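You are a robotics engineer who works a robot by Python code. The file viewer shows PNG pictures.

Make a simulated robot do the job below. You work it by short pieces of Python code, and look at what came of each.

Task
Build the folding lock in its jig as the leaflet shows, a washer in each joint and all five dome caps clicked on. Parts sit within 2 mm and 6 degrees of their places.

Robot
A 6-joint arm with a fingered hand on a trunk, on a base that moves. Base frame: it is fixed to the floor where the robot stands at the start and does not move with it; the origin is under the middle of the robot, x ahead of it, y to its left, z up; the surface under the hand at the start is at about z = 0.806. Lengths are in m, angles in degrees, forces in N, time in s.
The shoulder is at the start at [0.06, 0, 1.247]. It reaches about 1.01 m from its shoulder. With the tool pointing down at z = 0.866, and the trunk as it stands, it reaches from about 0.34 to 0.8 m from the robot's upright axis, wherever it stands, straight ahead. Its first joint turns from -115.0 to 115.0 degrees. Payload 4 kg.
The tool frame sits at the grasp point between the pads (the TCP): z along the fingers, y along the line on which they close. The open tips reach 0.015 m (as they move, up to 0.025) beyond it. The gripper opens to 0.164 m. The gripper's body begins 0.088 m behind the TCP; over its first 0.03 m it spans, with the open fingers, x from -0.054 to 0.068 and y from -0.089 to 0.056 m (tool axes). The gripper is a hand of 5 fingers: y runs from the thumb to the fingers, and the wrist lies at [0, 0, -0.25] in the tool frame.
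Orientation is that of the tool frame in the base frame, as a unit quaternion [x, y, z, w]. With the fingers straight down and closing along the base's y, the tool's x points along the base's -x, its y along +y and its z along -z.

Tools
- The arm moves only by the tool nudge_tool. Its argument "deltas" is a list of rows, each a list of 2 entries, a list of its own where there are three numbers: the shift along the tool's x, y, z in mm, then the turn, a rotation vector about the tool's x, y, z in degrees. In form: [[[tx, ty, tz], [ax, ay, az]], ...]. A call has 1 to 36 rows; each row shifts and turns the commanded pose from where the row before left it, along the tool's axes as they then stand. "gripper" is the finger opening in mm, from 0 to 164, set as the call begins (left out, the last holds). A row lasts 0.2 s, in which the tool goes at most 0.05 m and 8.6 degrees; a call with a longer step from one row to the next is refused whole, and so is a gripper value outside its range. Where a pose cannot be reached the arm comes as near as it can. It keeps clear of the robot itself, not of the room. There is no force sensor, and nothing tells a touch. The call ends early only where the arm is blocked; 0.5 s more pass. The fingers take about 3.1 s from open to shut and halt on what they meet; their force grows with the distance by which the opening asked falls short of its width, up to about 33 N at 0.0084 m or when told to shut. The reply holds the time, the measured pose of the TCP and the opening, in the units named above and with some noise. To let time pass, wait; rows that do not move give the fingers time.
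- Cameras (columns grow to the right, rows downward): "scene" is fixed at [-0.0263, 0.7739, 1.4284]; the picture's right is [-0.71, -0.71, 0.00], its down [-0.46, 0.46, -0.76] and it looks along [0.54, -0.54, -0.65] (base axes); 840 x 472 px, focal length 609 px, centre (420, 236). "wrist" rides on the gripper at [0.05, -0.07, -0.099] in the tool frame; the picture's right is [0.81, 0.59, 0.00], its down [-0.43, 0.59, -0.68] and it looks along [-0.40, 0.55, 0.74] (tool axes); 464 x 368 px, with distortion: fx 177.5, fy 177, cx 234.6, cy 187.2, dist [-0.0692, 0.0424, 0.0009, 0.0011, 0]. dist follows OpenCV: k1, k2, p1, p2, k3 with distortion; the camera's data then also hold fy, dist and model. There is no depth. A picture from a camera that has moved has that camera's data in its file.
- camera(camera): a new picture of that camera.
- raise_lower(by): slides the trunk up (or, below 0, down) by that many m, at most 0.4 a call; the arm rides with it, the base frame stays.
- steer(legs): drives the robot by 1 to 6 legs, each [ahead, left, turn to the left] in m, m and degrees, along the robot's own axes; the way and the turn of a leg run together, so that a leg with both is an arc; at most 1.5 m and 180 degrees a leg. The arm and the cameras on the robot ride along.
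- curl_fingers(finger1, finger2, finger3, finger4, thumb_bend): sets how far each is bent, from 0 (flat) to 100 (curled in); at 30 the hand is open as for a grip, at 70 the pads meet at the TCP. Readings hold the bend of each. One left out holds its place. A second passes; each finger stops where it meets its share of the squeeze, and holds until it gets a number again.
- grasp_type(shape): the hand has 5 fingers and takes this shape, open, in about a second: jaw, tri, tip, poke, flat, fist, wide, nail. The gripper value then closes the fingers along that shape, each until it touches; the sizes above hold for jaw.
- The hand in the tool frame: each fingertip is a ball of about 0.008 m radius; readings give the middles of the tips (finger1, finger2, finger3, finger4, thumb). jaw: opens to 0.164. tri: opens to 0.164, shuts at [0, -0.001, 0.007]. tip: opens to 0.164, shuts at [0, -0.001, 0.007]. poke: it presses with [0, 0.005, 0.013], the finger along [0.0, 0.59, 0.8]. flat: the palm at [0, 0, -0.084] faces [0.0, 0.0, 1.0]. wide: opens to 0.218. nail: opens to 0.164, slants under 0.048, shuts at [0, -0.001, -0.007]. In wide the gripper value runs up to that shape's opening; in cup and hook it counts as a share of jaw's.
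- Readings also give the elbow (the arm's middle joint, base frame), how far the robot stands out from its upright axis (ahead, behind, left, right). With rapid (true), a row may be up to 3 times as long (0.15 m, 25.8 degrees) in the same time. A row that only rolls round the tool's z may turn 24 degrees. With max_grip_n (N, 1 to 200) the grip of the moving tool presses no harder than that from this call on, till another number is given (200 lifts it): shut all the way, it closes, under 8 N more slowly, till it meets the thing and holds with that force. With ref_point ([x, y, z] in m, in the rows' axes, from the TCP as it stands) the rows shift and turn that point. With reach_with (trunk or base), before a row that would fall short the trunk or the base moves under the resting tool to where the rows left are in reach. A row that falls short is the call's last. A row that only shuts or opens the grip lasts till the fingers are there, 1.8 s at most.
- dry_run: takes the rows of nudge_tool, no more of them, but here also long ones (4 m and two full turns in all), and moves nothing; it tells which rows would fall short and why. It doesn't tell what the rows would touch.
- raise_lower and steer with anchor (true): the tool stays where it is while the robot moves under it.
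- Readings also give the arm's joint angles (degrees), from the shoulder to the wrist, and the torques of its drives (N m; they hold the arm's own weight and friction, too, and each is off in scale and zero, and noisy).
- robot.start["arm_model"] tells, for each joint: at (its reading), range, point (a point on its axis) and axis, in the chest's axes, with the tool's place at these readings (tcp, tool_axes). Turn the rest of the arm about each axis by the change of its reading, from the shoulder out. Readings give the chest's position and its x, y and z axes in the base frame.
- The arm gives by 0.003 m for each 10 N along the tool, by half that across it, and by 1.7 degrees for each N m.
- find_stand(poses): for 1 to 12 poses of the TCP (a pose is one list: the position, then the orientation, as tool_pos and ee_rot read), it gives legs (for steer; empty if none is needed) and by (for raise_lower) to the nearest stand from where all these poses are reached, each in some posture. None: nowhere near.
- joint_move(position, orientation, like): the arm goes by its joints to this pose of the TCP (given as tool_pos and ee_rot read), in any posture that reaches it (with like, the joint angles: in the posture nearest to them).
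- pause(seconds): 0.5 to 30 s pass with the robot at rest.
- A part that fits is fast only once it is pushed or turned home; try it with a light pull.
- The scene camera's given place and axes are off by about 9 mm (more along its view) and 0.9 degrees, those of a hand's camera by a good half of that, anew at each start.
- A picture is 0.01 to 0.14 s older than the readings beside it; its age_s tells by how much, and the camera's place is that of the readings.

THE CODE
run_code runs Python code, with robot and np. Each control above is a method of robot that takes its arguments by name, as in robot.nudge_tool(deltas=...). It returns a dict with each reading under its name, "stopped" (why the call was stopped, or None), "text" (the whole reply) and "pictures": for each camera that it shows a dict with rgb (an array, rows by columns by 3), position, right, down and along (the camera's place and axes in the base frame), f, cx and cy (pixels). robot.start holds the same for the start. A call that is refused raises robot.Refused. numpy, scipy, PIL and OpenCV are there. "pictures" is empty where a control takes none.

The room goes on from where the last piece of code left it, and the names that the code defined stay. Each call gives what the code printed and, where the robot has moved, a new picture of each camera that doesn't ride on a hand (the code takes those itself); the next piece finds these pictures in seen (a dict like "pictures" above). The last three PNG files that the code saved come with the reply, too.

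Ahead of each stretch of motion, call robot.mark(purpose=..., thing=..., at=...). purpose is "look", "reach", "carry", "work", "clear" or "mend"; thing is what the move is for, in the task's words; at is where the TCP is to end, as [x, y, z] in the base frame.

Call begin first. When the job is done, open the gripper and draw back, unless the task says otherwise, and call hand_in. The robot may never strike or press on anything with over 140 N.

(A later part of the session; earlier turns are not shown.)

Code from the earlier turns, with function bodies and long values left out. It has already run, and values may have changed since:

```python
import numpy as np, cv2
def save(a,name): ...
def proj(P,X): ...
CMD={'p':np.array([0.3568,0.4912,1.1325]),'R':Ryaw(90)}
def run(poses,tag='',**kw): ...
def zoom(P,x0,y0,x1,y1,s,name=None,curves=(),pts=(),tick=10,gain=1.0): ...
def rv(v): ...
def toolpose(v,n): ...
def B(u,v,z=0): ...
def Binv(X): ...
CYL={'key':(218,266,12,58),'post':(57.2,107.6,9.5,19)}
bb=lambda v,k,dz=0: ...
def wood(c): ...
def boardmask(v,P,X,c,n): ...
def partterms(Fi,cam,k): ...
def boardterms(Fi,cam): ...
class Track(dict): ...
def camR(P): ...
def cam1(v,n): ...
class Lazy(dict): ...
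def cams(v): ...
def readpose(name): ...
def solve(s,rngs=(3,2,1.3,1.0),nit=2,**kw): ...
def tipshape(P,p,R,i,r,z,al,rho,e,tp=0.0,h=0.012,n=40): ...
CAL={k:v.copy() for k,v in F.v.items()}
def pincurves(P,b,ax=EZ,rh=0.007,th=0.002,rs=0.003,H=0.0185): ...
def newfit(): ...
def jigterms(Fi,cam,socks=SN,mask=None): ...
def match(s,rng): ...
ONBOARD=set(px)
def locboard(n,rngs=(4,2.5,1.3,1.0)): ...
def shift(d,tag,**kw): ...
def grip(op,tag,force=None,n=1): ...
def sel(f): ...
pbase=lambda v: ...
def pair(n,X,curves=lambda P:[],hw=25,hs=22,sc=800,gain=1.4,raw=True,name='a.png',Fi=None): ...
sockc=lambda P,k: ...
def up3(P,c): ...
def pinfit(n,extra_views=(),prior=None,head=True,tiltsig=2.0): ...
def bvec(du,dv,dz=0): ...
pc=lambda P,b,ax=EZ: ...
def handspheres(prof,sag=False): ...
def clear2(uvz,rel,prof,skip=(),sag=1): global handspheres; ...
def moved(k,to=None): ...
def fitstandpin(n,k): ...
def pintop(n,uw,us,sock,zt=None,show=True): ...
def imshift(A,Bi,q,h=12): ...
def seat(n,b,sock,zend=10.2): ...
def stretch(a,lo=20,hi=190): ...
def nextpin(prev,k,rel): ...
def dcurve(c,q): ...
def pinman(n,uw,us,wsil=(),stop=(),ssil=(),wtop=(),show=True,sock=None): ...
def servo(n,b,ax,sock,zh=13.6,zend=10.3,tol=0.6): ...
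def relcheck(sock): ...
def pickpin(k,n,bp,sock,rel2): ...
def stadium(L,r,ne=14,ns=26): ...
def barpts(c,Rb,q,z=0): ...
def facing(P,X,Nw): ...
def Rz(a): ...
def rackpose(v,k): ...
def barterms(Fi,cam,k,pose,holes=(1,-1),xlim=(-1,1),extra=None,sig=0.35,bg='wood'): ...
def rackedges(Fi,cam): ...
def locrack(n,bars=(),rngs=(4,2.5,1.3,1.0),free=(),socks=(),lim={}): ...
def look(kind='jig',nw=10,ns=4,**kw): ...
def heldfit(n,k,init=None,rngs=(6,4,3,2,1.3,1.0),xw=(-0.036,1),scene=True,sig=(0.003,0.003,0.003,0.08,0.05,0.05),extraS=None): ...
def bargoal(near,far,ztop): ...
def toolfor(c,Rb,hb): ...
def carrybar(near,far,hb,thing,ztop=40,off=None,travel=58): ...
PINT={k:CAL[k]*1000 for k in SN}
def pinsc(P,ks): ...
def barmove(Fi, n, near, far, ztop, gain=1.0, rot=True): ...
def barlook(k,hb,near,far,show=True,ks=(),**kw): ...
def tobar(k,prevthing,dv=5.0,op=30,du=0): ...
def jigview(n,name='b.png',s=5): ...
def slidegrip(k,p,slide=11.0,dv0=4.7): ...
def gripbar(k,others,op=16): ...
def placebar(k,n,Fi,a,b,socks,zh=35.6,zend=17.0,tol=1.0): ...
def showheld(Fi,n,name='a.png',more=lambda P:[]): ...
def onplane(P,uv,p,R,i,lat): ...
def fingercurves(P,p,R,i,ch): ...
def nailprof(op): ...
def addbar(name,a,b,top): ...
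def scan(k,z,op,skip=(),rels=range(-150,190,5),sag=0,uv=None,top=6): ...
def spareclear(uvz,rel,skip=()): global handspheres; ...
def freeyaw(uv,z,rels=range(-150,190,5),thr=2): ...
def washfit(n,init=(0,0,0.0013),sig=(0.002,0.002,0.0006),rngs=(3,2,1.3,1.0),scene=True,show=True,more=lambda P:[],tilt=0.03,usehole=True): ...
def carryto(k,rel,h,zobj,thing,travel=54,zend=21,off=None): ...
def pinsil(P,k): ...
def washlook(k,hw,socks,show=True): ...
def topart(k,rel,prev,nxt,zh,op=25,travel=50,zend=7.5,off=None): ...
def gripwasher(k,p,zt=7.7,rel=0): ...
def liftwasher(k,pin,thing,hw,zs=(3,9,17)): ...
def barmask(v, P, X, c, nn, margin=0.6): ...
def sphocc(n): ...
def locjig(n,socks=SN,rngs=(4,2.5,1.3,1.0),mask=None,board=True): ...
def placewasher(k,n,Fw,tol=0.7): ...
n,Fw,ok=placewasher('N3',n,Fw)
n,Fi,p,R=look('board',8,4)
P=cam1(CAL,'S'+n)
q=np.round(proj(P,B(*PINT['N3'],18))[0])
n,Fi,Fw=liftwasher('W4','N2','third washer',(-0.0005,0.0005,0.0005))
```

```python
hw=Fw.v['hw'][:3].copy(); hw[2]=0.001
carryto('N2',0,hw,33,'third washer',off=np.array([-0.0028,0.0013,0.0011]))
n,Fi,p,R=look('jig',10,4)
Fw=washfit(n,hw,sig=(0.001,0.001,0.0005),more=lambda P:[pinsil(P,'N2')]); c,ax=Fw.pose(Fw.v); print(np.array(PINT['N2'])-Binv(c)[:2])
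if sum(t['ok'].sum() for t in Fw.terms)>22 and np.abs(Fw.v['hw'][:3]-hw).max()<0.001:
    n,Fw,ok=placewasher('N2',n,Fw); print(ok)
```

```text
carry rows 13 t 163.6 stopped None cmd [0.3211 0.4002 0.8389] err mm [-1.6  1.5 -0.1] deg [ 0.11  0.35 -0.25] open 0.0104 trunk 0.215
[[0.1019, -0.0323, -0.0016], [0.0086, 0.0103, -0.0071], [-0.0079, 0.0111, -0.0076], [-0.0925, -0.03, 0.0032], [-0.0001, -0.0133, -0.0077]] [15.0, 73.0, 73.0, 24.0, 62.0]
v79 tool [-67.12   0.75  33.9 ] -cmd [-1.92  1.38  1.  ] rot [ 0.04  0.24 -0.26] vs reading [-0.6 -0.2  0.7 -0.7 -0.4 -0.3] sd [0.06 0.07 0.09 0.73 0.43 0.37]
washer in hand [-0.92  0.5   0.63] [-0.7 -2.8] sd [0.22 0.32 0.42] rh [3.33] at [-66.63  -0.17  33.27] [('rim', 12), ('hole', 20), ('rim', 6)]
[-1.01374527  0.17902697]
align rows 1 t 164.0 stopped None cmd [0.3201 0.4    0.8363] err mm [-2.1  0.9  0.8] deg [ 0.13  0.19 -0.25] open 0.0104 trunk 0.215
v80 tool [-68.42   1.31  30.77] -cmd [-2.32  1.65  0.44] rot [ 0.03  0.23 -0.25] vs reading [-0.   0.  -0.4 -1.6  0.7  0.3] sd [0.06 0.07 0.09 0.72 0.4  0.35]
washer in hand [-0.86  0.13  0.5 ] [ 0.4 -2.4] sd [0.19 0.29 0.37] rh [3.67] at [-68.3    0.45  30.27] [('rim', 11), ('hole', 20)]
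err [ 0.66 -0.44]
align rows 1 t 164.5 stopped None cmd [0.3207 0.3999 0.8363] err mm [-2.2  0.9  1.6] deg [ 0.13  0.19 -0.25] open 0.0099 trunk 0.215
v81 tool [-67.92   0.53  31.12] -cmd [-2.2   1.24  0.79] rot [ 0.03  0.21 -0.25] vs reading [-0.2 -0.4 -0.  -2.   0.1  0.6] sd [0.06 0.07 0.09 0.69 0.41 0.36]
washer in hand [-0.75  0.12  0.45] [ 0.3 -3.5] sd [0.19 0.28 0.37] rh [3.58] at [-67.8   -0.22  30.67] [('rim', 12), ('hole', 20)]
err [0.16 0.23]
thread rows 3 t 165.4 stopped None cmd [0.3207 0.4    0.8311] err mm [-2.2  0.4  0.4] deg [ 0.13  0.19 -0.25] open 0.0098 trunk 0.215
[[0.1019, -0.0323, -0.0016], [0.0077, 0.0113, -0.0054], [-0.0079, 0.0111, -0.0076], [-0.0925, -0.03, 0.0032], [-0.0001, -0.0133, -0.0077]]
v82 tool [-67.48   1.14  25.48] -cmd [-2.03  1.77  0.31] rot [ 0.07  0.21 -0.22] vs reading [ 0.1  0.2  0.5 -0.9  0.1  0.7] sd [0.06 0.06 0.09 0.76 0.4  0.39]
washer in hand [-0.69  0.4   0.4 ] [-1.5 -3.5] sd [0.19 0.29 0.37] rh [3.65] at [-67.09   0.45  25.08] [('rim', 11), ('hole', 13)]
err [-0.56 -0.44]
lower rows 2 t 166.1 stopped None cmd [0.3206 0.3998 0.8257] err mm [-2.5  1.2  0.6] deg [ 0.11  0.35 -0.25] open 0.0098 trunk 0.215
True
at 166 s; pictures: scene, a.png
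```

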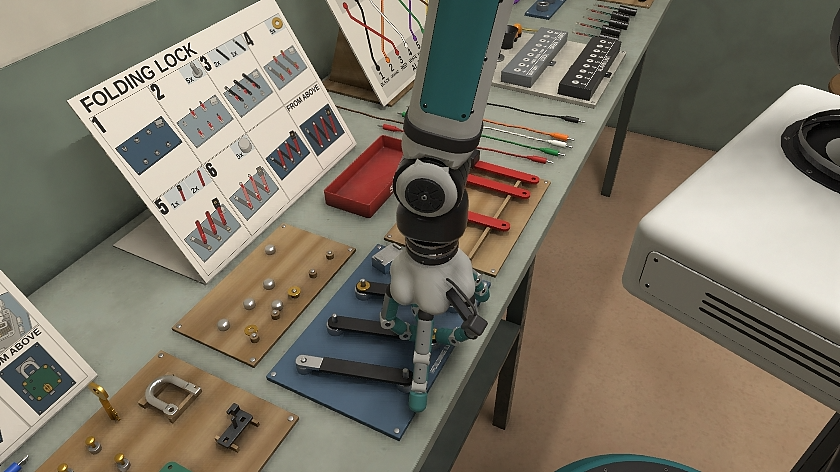

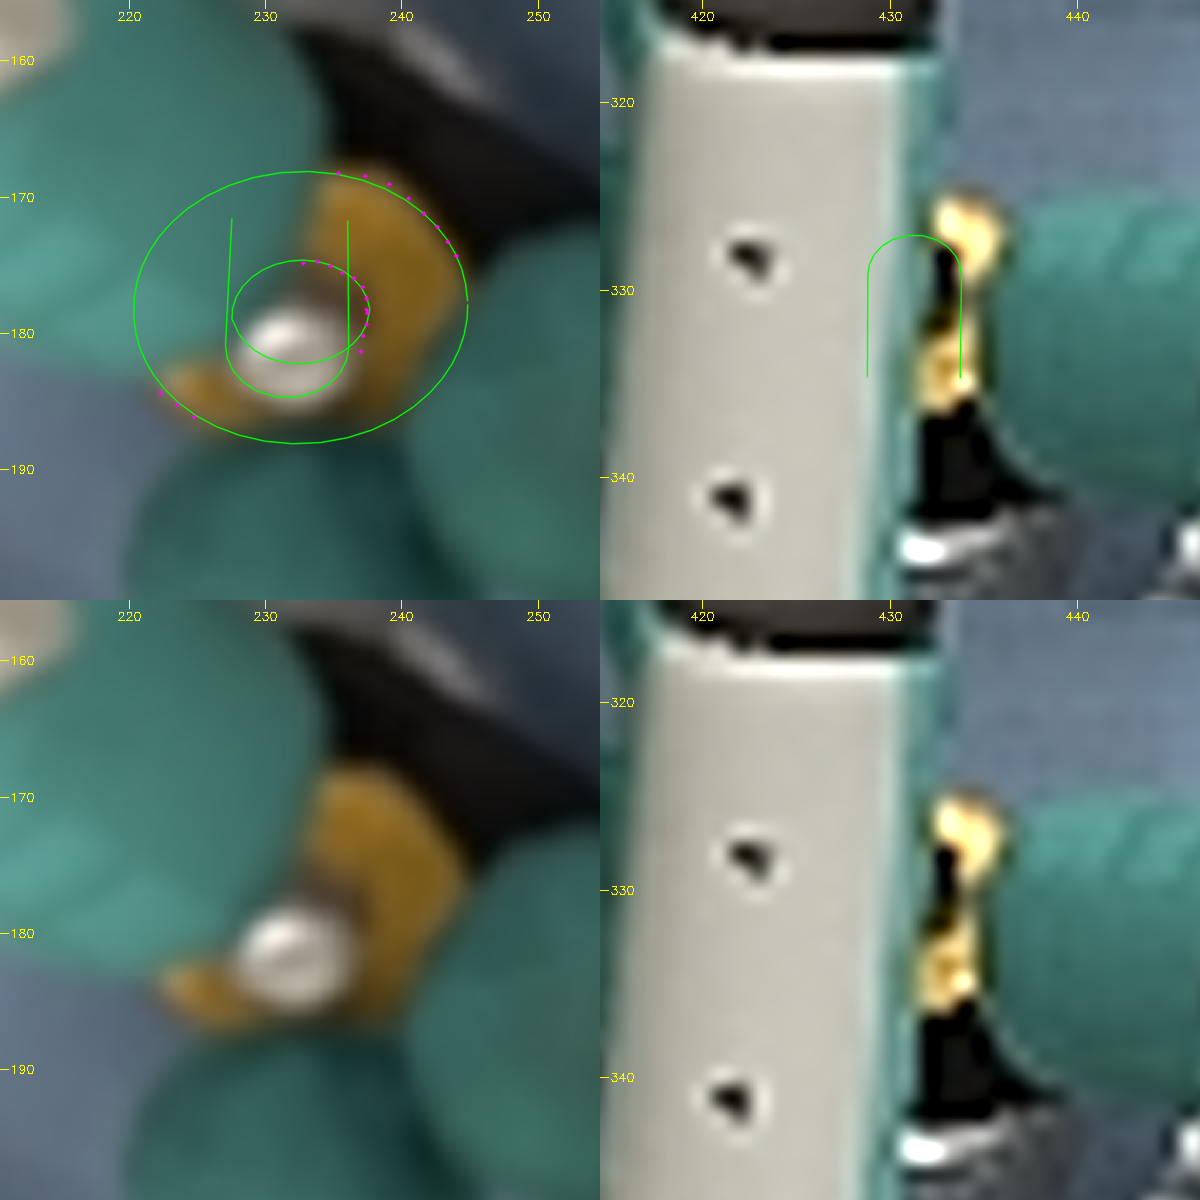

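```python
scan('W3',7.5,25,skip=('peg2','pegtip2'),sag=1,rels=range(-40,40,3))
topart('W3',-6,'third washer','fourth washer',11.5,off=np.array([-0.0017,0.0005,0.0004]))
n,Fi,p,R=look('board',8,4)
P=cam1(CAL,'S'+n); q=np.round(proj(P,B(*PINT['N2'],18))[0]); save(zoom(P,q[0]-30,q[1]-25,q[0]+30,q[1]+25,12,gain=1.3),'b.png')
o=gripwasher('W3',p,rel=-6,zt=7.5)
```

```text
W3 [(-4, (5.3, 'C5', 1)), (-7, (5.1, 'seat', 3)), (-1, (4.4, 'C5', 1)), (2, (3.5, 'C5', 1)), (5, (2.4, 'C5t', 1)), (8, (1.3, 'C5t', 1))]
release rows 1 t 167.6 stopped None cmd [0.3206 0.3998 0.8257] err mm [-2.3  1.5  0.8] deg [ 0.13  0.19 -0.25] open 0.0243 trunk 0.215
over W3 rows 11 t 170.3 stopped None cmd [0.5204 0.4744 0.8171] err mm [-0.1  0.4  0.4] deg [-0.31 -0.2  -0.05] open 0.0243 trunk 0.215
[[0.1119, -0.0365, -0.0102], [0.013, 0.016, -0.0067], [-0.0116, 0.0168, -0.0071], [-0.1129, -0.0368, -0.0113], [0.0003, -0.0212, -0.007]] [0.0, 70.0, 70.0, 0.0, 58.0]
v83 tool [146.19   8.39  11.35] -cmd [-0.99  0.97  0.25] rot [-0.38 -0.25  0.21] vs reading [-0.5 -0.8  0.2 -1.2 -1.1  5.4] sd [0.08 0.04 0.09 0.69 0.99 0.76]
down W3 rows 2 t 171.2 stopped None cmd [0.5191 0.4738 0.8132] err mm [-1.1  0.4  0.5] deg [-0.31 -0.2  -0.05] open 0.0243 trunk 0.215
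v84 tool [143.93   7.92   8.24] -cmd [-1.7   0.41  0.99] rot [-0.33 -0.25  0.22] vs reading [-0.2 -0.3  0.5 -1.3 -0.8  4.6] sd [0.08 0.04 0.08 0.63 0.99 0.75]
left [ 0.85  0.31 -0.74]
grip W3 rows 1 t 172.5 stopped None cmd [0.5191 0.4738 0.8132] err mm [-0.9  0.8  0.4] deg [-0.31 -0.2  -0.05] open 0.0112 trunk 0.215
[[0.1035, -0.0346, -0.0032], [0.0079, 0.0103, -0.0067], [-0.008, 0.0118, -0.0076], [-0.1077, -0.0351, -0.0061], [0.0002, -0.0137, -0.0066]] [13.0, 73.0, 72.0, 11.0, 61.0]
v85 tool [144.22   8.45   8.43] -cmd [-1.58  1.01  1.18] rot [-0.29 -0.16 -0.06] vs reading [-0.3 -0.1  0.8 -0.4  0.9 -0.3] sd [0.26 0.22 0.14 1.24 1.43 0.96]
washer in hand [-1.27  0.36  0.79] [-1.  -1.1] sd [0.33 0.5  0.67] rh [3.59] at [144.45   7.15   7.65] [('rim', 12), ('hole', 21), ('rim', 15)]
at 172 s; pictures: scene, b.png, a.png
```

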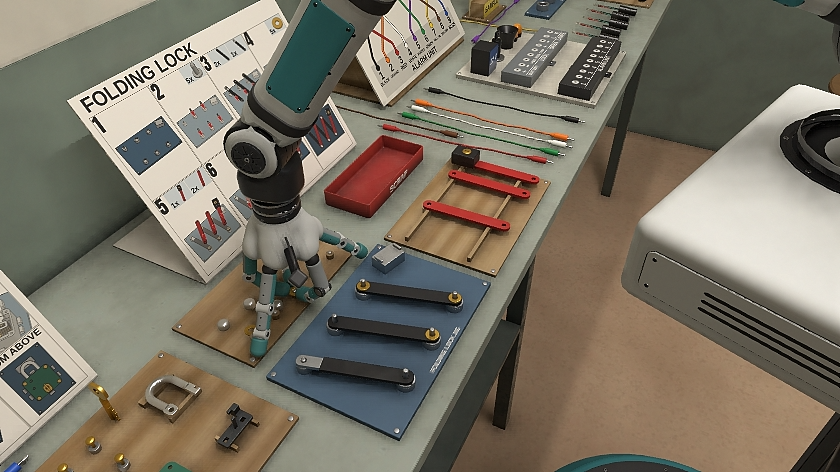

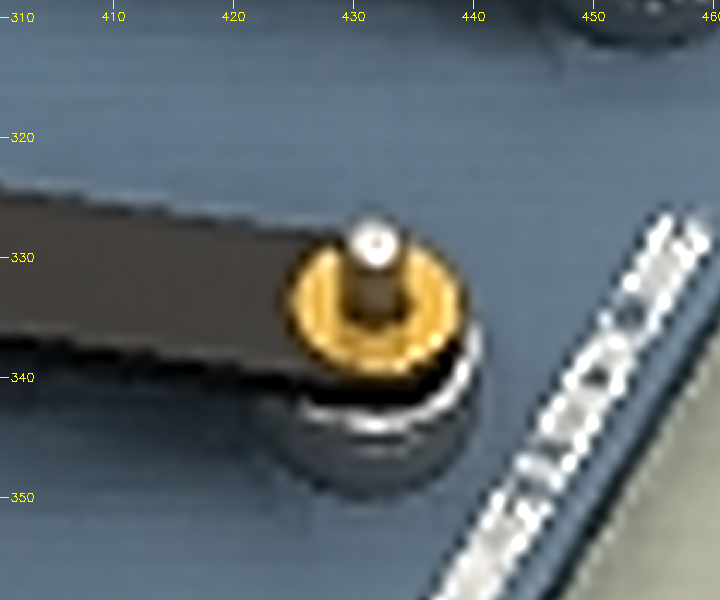

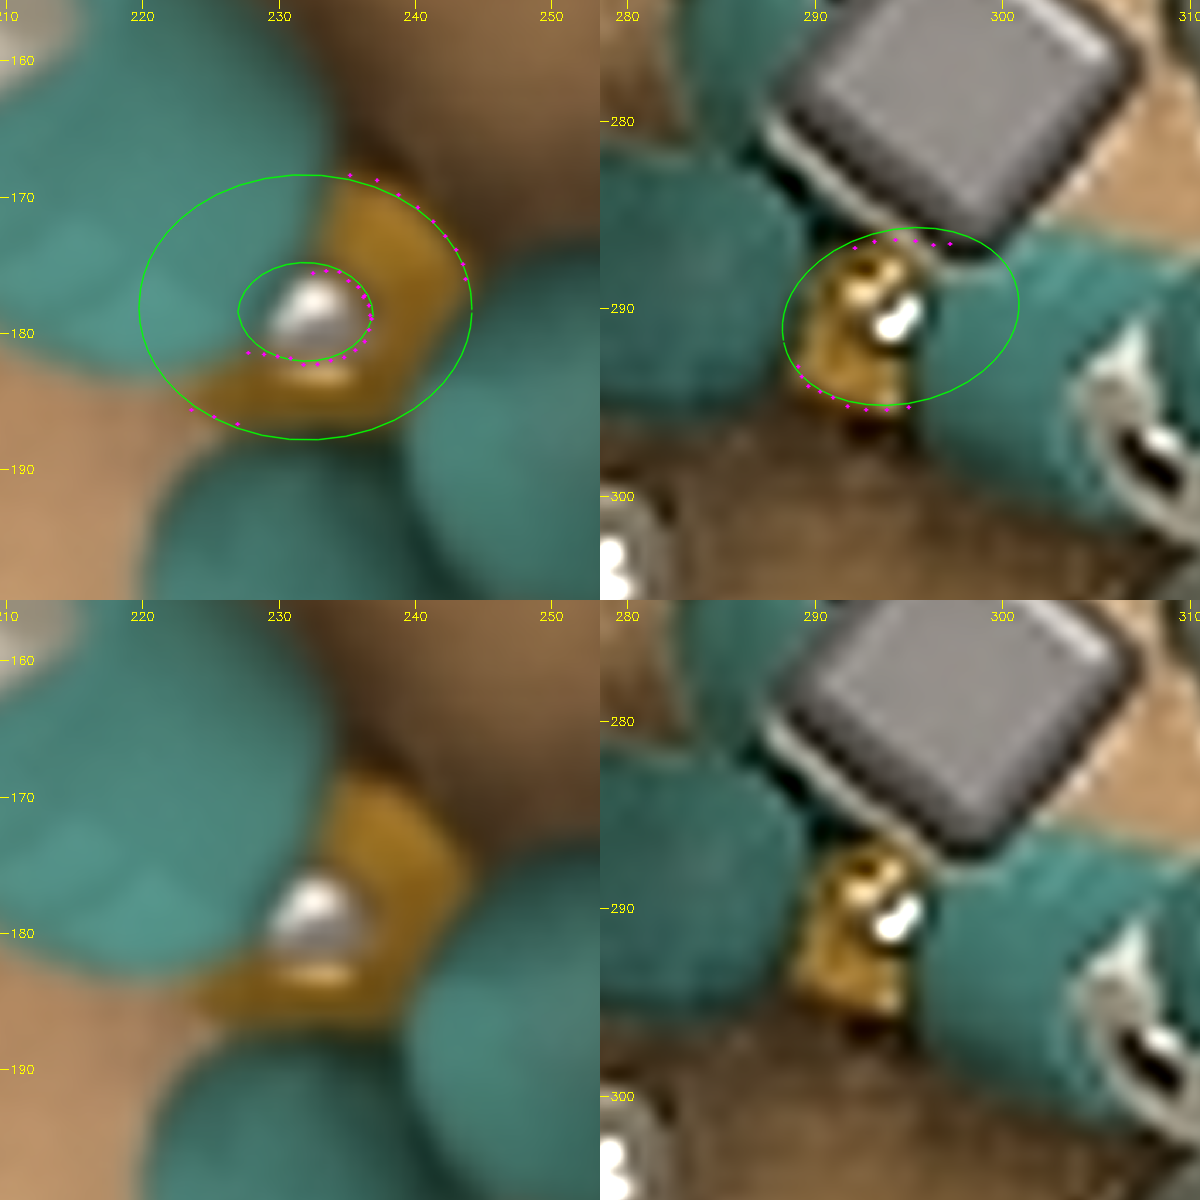

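```python
n,Fi,Fw=liftwasher('W3','F1','fourth washer',(-0.001,0.0004,0.0007))
ok=sum(t['ok'].sum() for t in Fw.terms)>30 and np.abs(Fw.v['hw'][:3]).max()<0.002
print(ok, freeyaw(PINT['F1'],20,range(-50,0,2)))
if ok:
    hw=Fw.v['hw'][:3].copy(); hw[2]=0.5*hw[2]+0.0003
    carryto('F1',-35,hw,33,'fourth washer',off=np.array([-0.0018,0.0009,0.0009]))
    n,Fi,p,R=look('jig',10,4); save(Fi.show(n,(0,0,464,368),2.5),'b.png')
    Fw=washfit(n,hw,sig=(0.001,0.001,0.0005),more=lambda P:[pinsil(P,'F1')]); c,ax=Fw.pose(Fw.v); print(np.array(PINT['F1'])-Binv(c)[:2])
```

```text
lift W3 rows 3 t 173.5 stopped None cmd [0.5191 0.4738 0.8302] err mm [-0.8 -0.3 -0.1] deg [-0.31 -0.2  -0.05] open 0.0111 trunk 0.215
[[0.1035, -0.0346, -0.0032], [0.0079, 0.0103, -0.0067], [-0.008, 0.0118, -0.0076], [-0.1004, -0.0326, -0.0013], [0.0002, -0.0137, -0.0066]] [15.0, 73.0, 72.0, 17.0, 61.0]
v86 tool [143.93   8.19  24.27] -cmd [-1.78  0.67  0.02] rot [-0.42 -0.4   0.07] vs reading [-1.3  0.2  0.2 -2.9 -3.3  2. ] sd [0.16 0.13 0.18 1.41 1.4  1.4 ]
washer in hand [-0.94  0.02  0.42] [-1.1 -2. ] sd [0.27 0.4  0.54] rh [3.7] at [143.85   7.25  23.86] [('rim', 10), ('hole', 19), ('rim', 13)]
True [(-40, 5), (-38, 8), (-36, 11), (-34, 8), (-32, 4)]
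carry rows 9 t 175.7 stopped None cmd [0.4285 0.4737 0.8386] err mm [-1.4  0.4  0.6] deg [-0.07  0.09 -0.06] open 0.0107 trunk 0.215
[[0.0938, -0.0307, 0.0031], [0.0066, 0.0105, -0.0068], [-0.0094, 0.0116, -0.0062], [-0.0945, -0.03, 0.0018], [0.0002, -0.0137, -0.0066]] [23.0, 73.0, 72.0, 23.0, 61.0]
v87 tool [58.25 37.68 33.28] -cmd [-1.71  2.05  0.67] rot [-0.13  0.21 -0.18] vs reading [-0.5  0.7  0.2 -0.2  1.7 -0.7] sd [0.06 0.05 0.05 0.67 0.4  0.32]
washer in hand [-0.81 -0.    0.25] [-0.5 -1.6] sd [0.21 0.33 0.43] rh [3.53] at [57.79 37.02 33.03] [('rim', 12), ('hole', 21), ('rim', 6)]
[-0.4979224  -1.19563965]
at 176 s; pictures: scene, b.png, a.png
```

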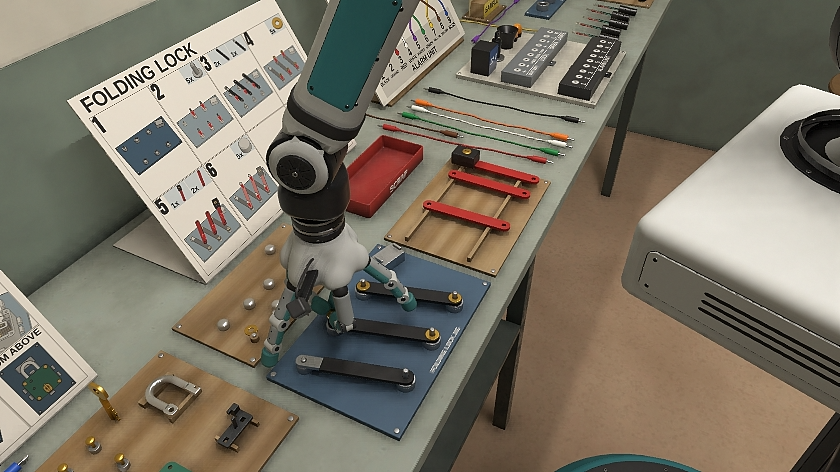

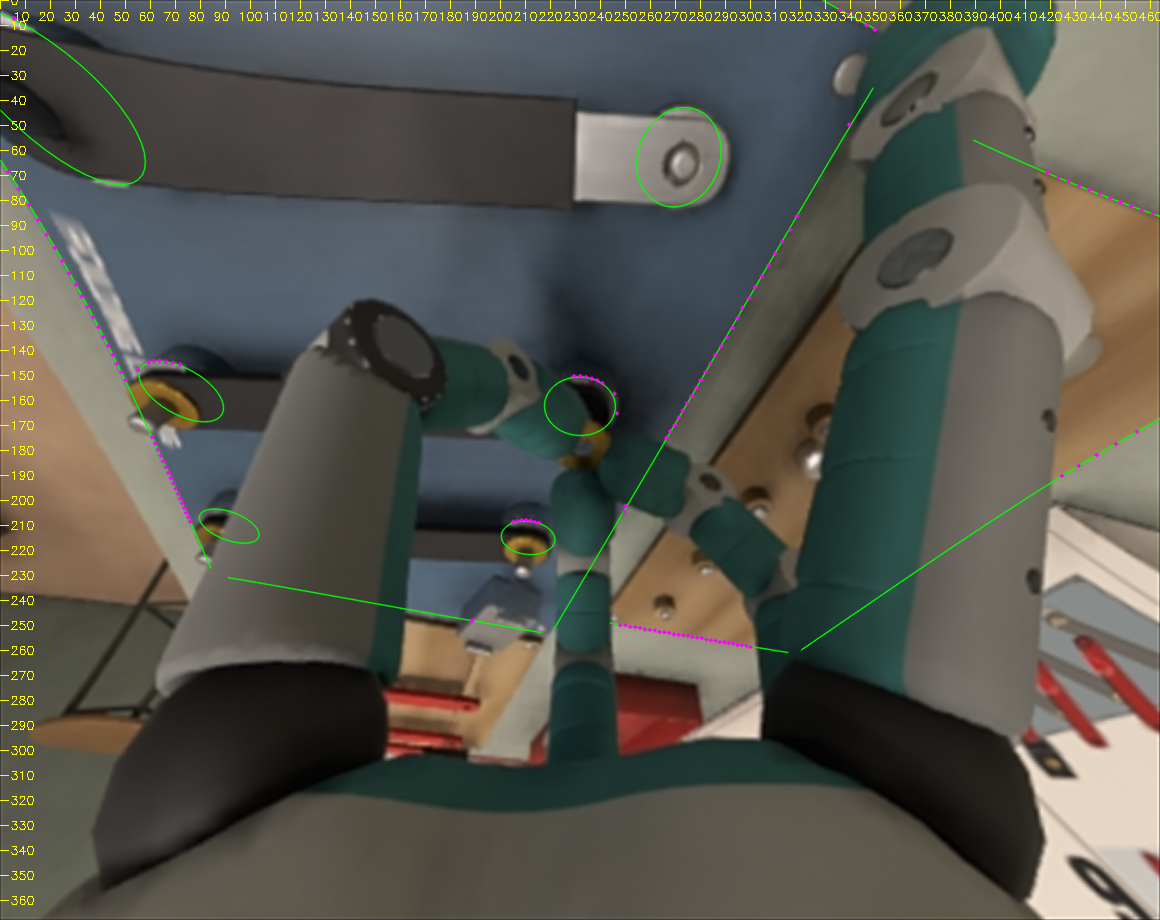

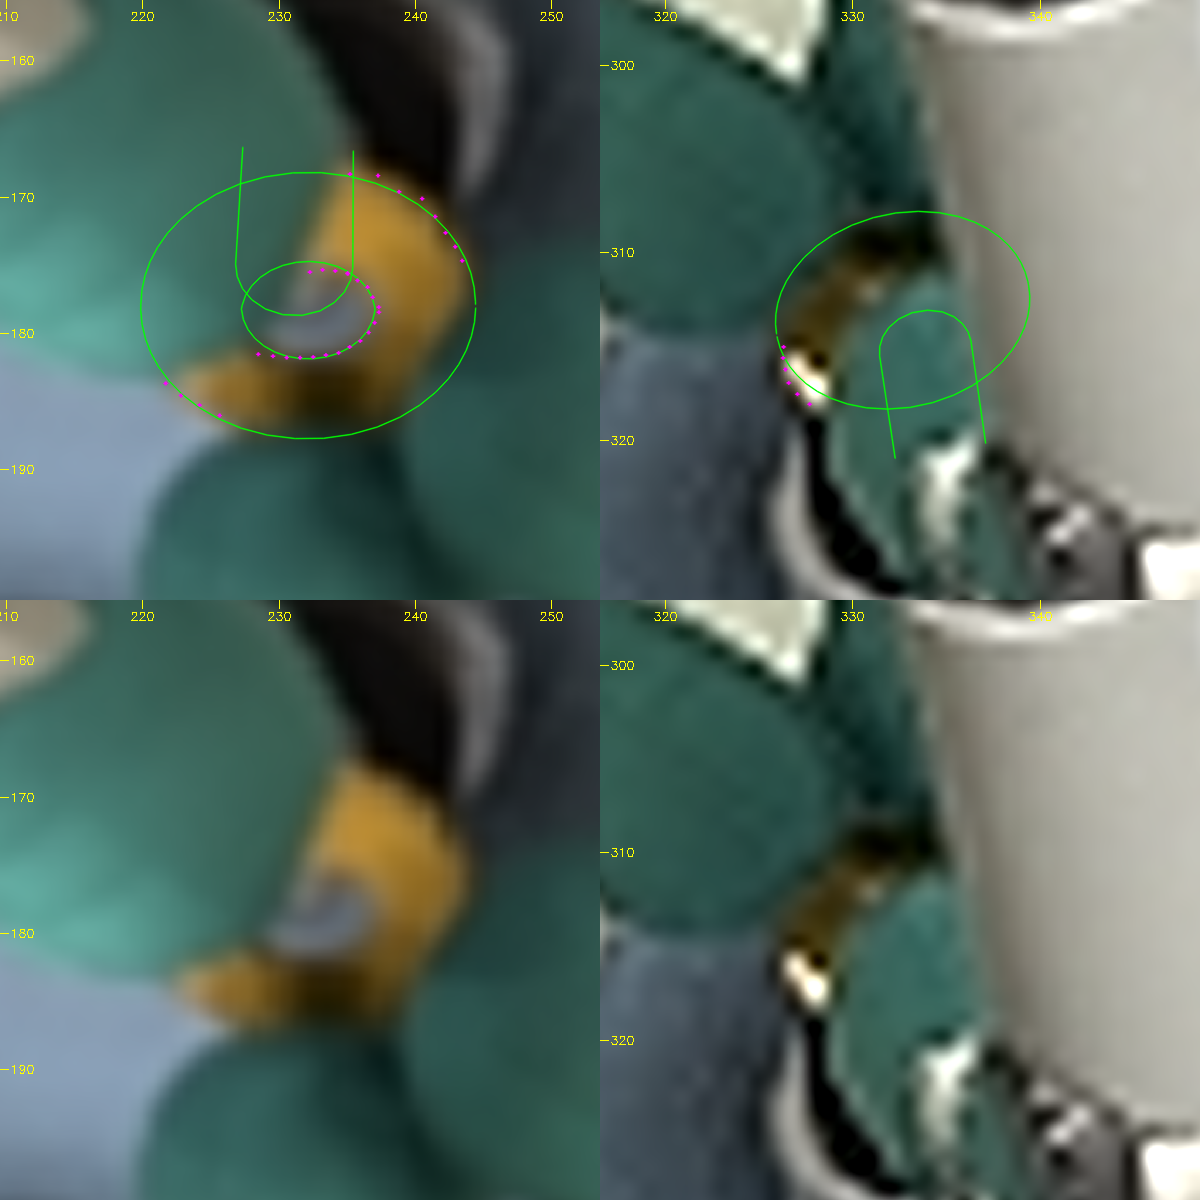

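```python
n,Fw,ok=placewasher('F1',n,Fw); print(ok)
for op in (25,23):
  for z in (0.4,):
    o=sorted([(clear2([*CAL['Wa']*1000,z],rel,nailprof(op),('Wa',),1),rel) for rel in range(-150,190,3)],key=lambda t:-t[0][0][0])[:8]; print(op,o)
print({k:CYL[k] for k in ('peg0','pegtip0','C1','C1t','C2','Wa')})
```

```text
align rows 1 t 176.3 stopped None cmd [0.4284 0.4724 0.8362] err mm [-1.1  0.6  0.9] deg [-0.07  0.09 -0.06] open 0.0107 trunk 0.215
v88 tool [57.84 35.7  31.59] -cmd [-1.39  1.33  1.31] rot [-0.07  0.2  -0.2 ] vs reading [-0.2  0.1  0.4  0.4  1.4 -0.6] sd [0.06 0.06 0.05 0.71 0.4  0.38]
washer in hand [-0.76 -0.05  0.16] [-0.7 -1.3] sd [0.2  0.29 0.37] rh [3.56] at [57.36 35.11 31.43] [('rim', 10), ('hole', 21)]
err [-0.07  0.72]
align rows 1 t 176.8 stopped None cmd [0.4281 0.4729 0.8352] err mm [-2.  1.  1.] deg [-0.07  0.09 -0.06] open 0.0107 trunk 0.215
v89 tool [57.62 36.84 30.47] -cmd [-1.72  1.82  1.22] rot [-0.12  0.19 -0.17] vs reading [-0.   0.4  0.7  0.3  1.9 -0.9] sd [0.06 0.06 0.05 0.71 0.4  0.37]
washer in hand [-0.84 -0.12  0.16] [ 0.3 -1.6] sd [0.19 0.29 0.37] rh [3.44] at [57.04 36.23 30.31] [('rim', 12), ('hole', 21)]
err [ 0.25 -0.4 ]
thread rows 3 t 177.7 stopped None cmd [0.4284 0.4727 0.8304] err mm [-2.7  1.   0.3] deg [-0.07  0.09 -0.06] open 0.0107 trunk 0.215
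[[0.0938, -0.0307, 0.0031], [0.0066, 0.0105, -0.0068], [-0.0094, 0.0116, -0.0062], [-0.0925, -0.03, 0.0031], [0.0002, -0.0137, -0.0066]]
v90 tool [57.17 36.65 24.98] -cmd [-2.35  1.71  0.55] rot [-0.16  0.19 -0.18] vs reading [-0.5 -0.1 -0.1  0.   1.7 -1.1] sd [0.07 0.06 0.05 0.7  0.44 0.47]
washer in hand [-0.66  0.21  0.13] [-0.1 -1.7] sd [0.2  0.3  0.37] rh [3.46] at [56.96 35.99 24.86] [('rim', 11), ('hole', 12)]
err [ 0.33 -0.16]
lower rows 2 t 178.5 stopped None cmd [0.4286 0.4727 0.8254] err mm [-2.5  0.7  1.2] deg [-0.07  0.09 -0.06] open 0.0107 trunk 0.215
True
25 [([(4.5, 'C2', 1), (4.9, 'peg1', 2)], -111), ([(4.2, 'C5', 1), (4.6, 'C5t', 1)], -114), ([(2.9, 'C2', 1), (3.2, 'peg1', 2)], -108), ([(2.8, 'C5', 1), (2.8, 'C5t', 1)], -117), ([(2.5, 'C1', 2), (4.0, 'peg0', 4)], 21), ([(1.5, 'C2', 1), (1.5, 'peg1', 2)], -105), ([(1.2, 'C5t', 1), (1.6, 'C5', 1)], -120), ([(1.0, 'peg3', 3), (1.2, 'bolt', 0)], 18)]
23 [([(4.8, 'C2', 1), (4.9, 'peg1', 2)], -111), ([(4.6, 'C5', 1), (5.0, 'C5t', 1)], -114), ([(3.2, 'C5', 1), (3.3, 'C5t', 1)], -117), ([(3.2, 'peg1', 2), (3.3, 'C2', 1)], -108), ([(2.5, 'C1', 2), (3.5, 'peg0', 4)], 21), ([(1.7, 'C5t', 1), (2.1, 'C5', 1)], -120), ([(1.6, 'peg1', 2), (1.9, 'C2', 1)], -105), ([(1.0, 'peg3', 3), (1.2, 'bolt', 0)], 18)]
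{'peg0': (144.6, 98.6, 5.5, 7.5), 'pegtip0': (144.6, 98.6, 3, 12), 'C1': (np.float64(196.84685592761116), np.float64(98.25283847485616), 8.1, 4), 'C1t': (np.float64(196.84685592761116), np.float64(98.25283847485616), 5.5, 8), 'C2': (np.float64(189.89189685478493), np.float64(52.210859542961074), 8.1, 4), 'Wa': (np.float64(159.80981888350783), np.float64(87.71756163230816), 9, -0.3)}
at 179 s; pictures: scene, a.png
```

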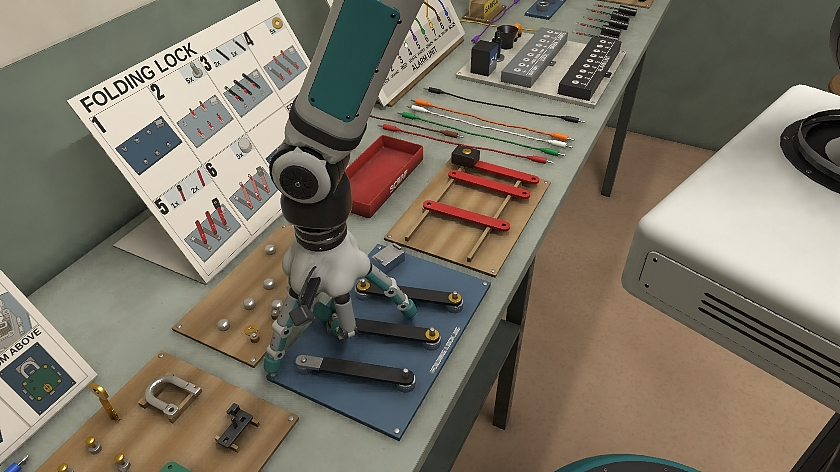

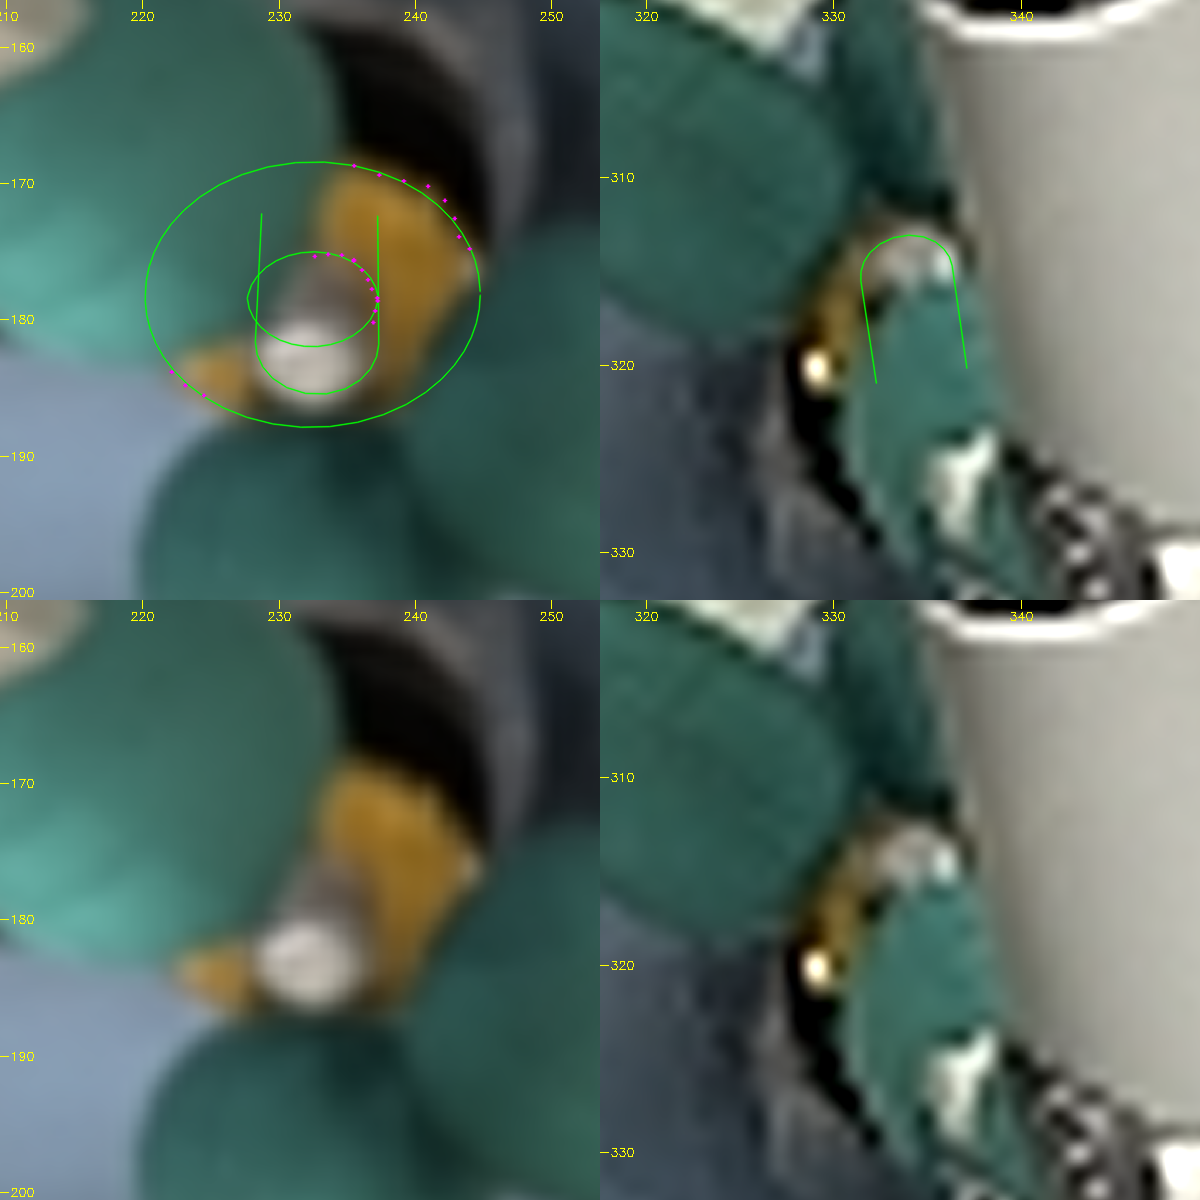

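```python
print([ (rel,clear2([*CAL['Wa']*1000,0.4],rel,nailprof(25),('Wa',),1)) for rel in (20,21,22,23,24)])
topart('Wa',21.5,'fourth washer','fifth washer',14,zend=0.5,off=np.array([-0.0016,0.0005,0.0005]))
n,Fi,p,R=look('board',8,4)
save(Fi.show(n,(0,0,464,368),2.5),'c.png')
P=cam1(CAL,'S'+n); q=np.round(proj(P,B(*PINT['F1'],18))[0]); save(zoom(P,q[0]-30,q[1]-25,q[0]+30,q[1]+25,12,gain=1.3),'b.png')
pair(n,bb(CAL,'Wa'),name='a.png',hw=40,hs=30,sc=700,raw=False,Fi=Fi)
```

```text
[(20, [(3.0, 'C1', 2), (3.7, 'bolt', 0)]), (21, [(2.5, 'C1', 2), (4.0, 'peg0', 4)]), (22, [(1.9, 'C1', 2), (3.7, 'C1t', 2)]), (23, [(1.4, 'C1', 2), (3.1, 'C1t', 2)]), (24, [(0.9, 'C1', 2), (2.6, 'C1t', 2)])]
release rows 1 t 179.8 stopped None cmd [0.4286 0.4727 0.8254] err mm [-2.3  0.8  1.1] deg [-0.07  0.09 -0.06] open 0.0237 trunk 0.215
over Wa rows 12 t 182.7 stopped None cmd [0.5092 0.5545 0.8195] err mm [-2.3  0.   1.1] deg [-0.26  0.25 -0.14] open 0.0238 trunk 0.215
[[0.1122, -0.0362, -0.0107], [0.0118, 0.0158, -0.0066], [-0.0123, 0.0154, -0.0067], [-0.1047, -0.0338, -0.0041], [-0.0002, -0.0196, -0.007]] [0.0, 70.0, 70.0, 12.0, 58.0]
v91 tool [158.87  88.24  14.2 ] -cmd [-2.66  0.7   0.7 ] rot [-0.24 -0.01 -0.09] vs reading [-0.3  0.   0.2 -0.3 -3.3  0.9] sd [0.14 0.09 0.18 0.84 1.16 1.41]
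at 183 s; pictures: scene, c.png, b.png, a.png
```

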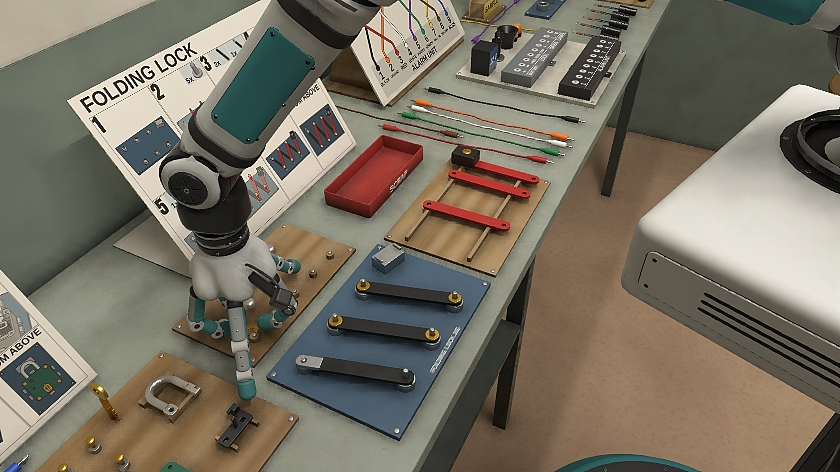

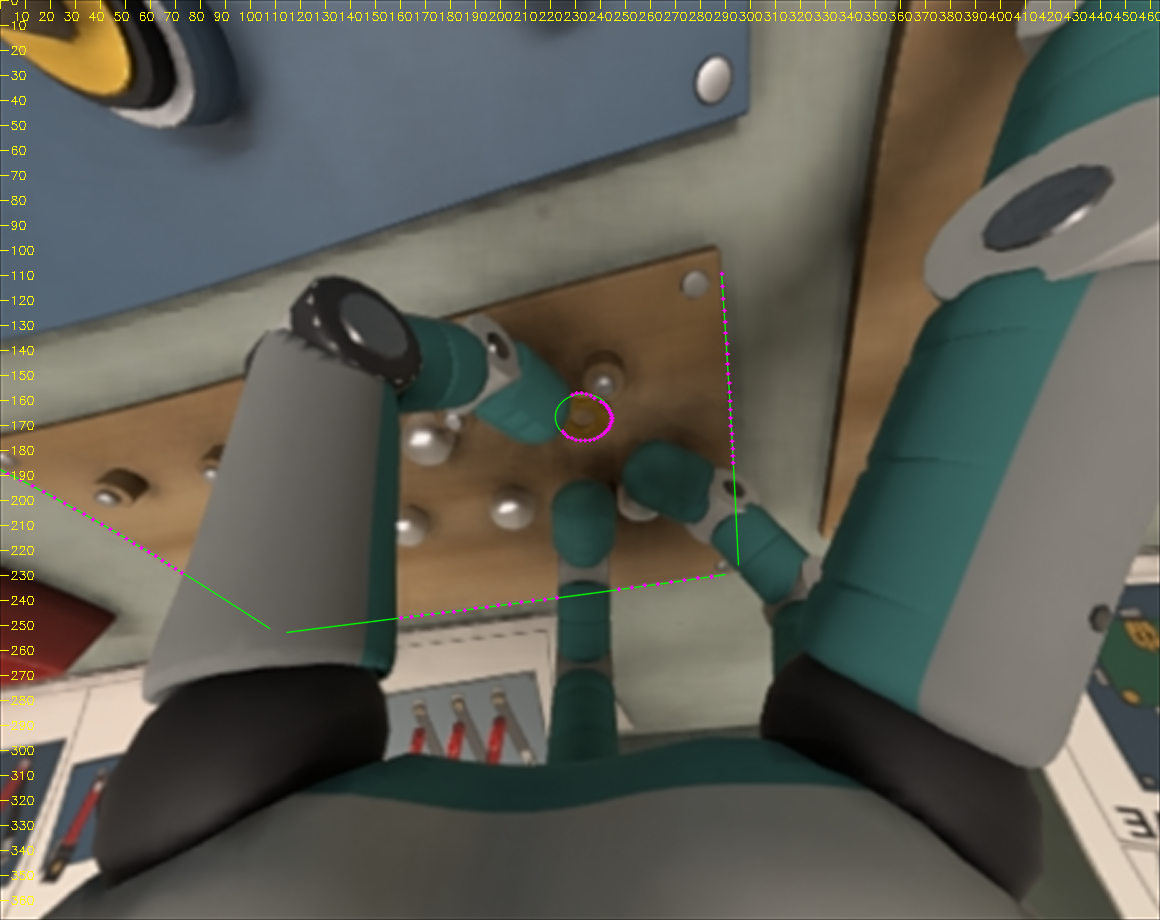

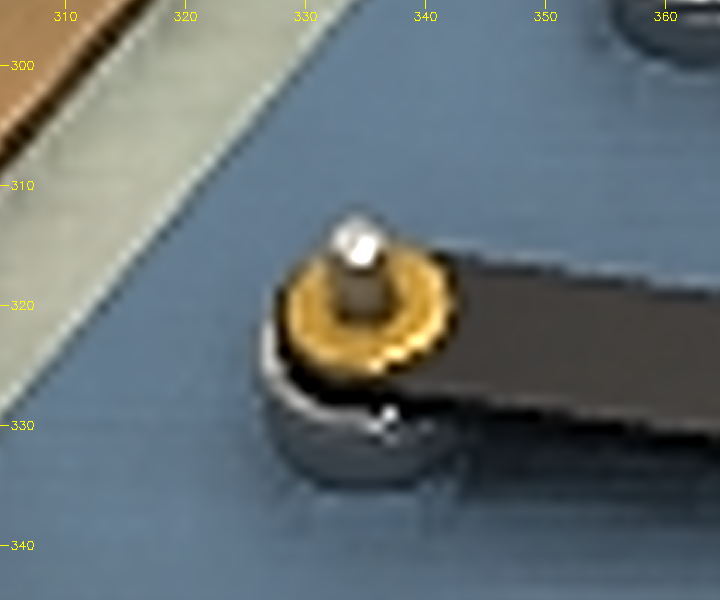

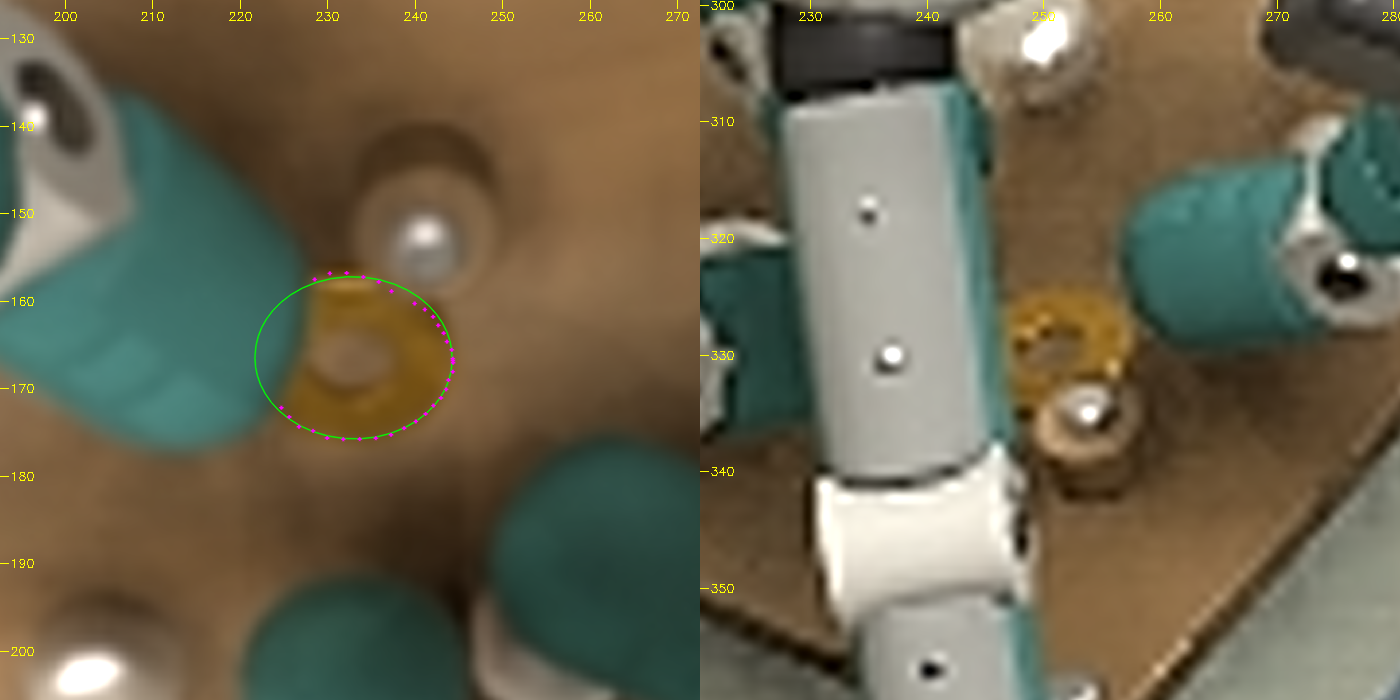

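```python
d=np.array([159.5,87.6,-1.2])-Binv(p); p0=CMD['p'].copy()
r=run([(p0+bvec(d[0]*min(1,f*2),d[1]*min(1,f*2),d[2]*f),CMD['R']@rv([0,0,np.radians(0.8*min(1,2*f))])) for f in (0.3,0.68,0.9,1)],'down Wa'); print(r['fingertips'],r['bend'],r['joint torques'])
n,Fi,p,R=look('board',8,3); e=np.array([159.5,87.6,0.3])-Binv(p); print(e)
if abs(e[2])<0.8 and np.hypot(*e[:2])<1.8:
    r=grip(0,'grip Wa',force=5); print(r['fingertips'],r['bend']); ONBOARD.discard('Wa')
    n,Fi,p,R=look('board',8,4); Fw=washfit(n,(0,0.0005,0.001))
```

```text
down Wa rows 4 t 183.9 stopped None cmd [0.51   0.5541 0.8041] err mm [-1.2  0.5  1.4] deg [ 0.05 -0.15 -0.21] open 0.0243 trunk 0.215
[[0.1122, -0.0362, -0.0107], [0.0118, 0.0158, -0.0066], [-0.0123, 0.0154, -0.0067], [-0.1109, -0.0354, -0.0094], [-0.0002, -0.0201, -0.0076]] [0.0, 70.0, 70.0, 0.0, 58.0] [2.2, -24.13, -0.22, -7.53, -0.06, -0.01, -0.16]
v92 tool [160.05  87.75   0.55] -cmd [-2.19  1.02  2.45] rot [ 0.02 -0.46 -0.16] vs reading [-0.8  0.1  0.4 -1.2 -2.5  0.3] sd [0.14 0.06 0.14 0.7  1.09 1.47]
[-0.54578263 -0.15277591 -0.24935215]
grip Wa rows 1 t 184.6 stopped None cmd [0.51   0.5541 0.8041] err mm [-0.9  0.2  1.4] deg [ 0.1  -0.05 -0.21] open 0.012 trunk 0.215
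[[0.1122, -0.0362, -0.0107], [0.0079, 0.0111, -0.0071], [-0.0074, 0.0105, -0.0071], [-0.1112, -0.0362, -0.0104], [0.0001, -0.0144, -0.0069]] [0.0, 73.0, 73.0, 0.0, 61.0]
v93 tool [160.65  87.26   0.54] -cmd [-1.46  0.74  2.44] rot [ 0.13 -0.23 -0.14] vs reading [-0.3  0.1  0.5 -0.5  0.5  0.7] sd [0.4  0.18 0.24 1.26 1.66 1.45]
washer in hand [-0.93  0.62  1.76] [-0.5  2.4] sd [0.25 0.38 0.49] rh [3.66] at [161.56  86.6   -1.21] [('rim', 8), ('hole', 18), ('rim', 11)]
at 185 s; pictures: scene, a.png
```

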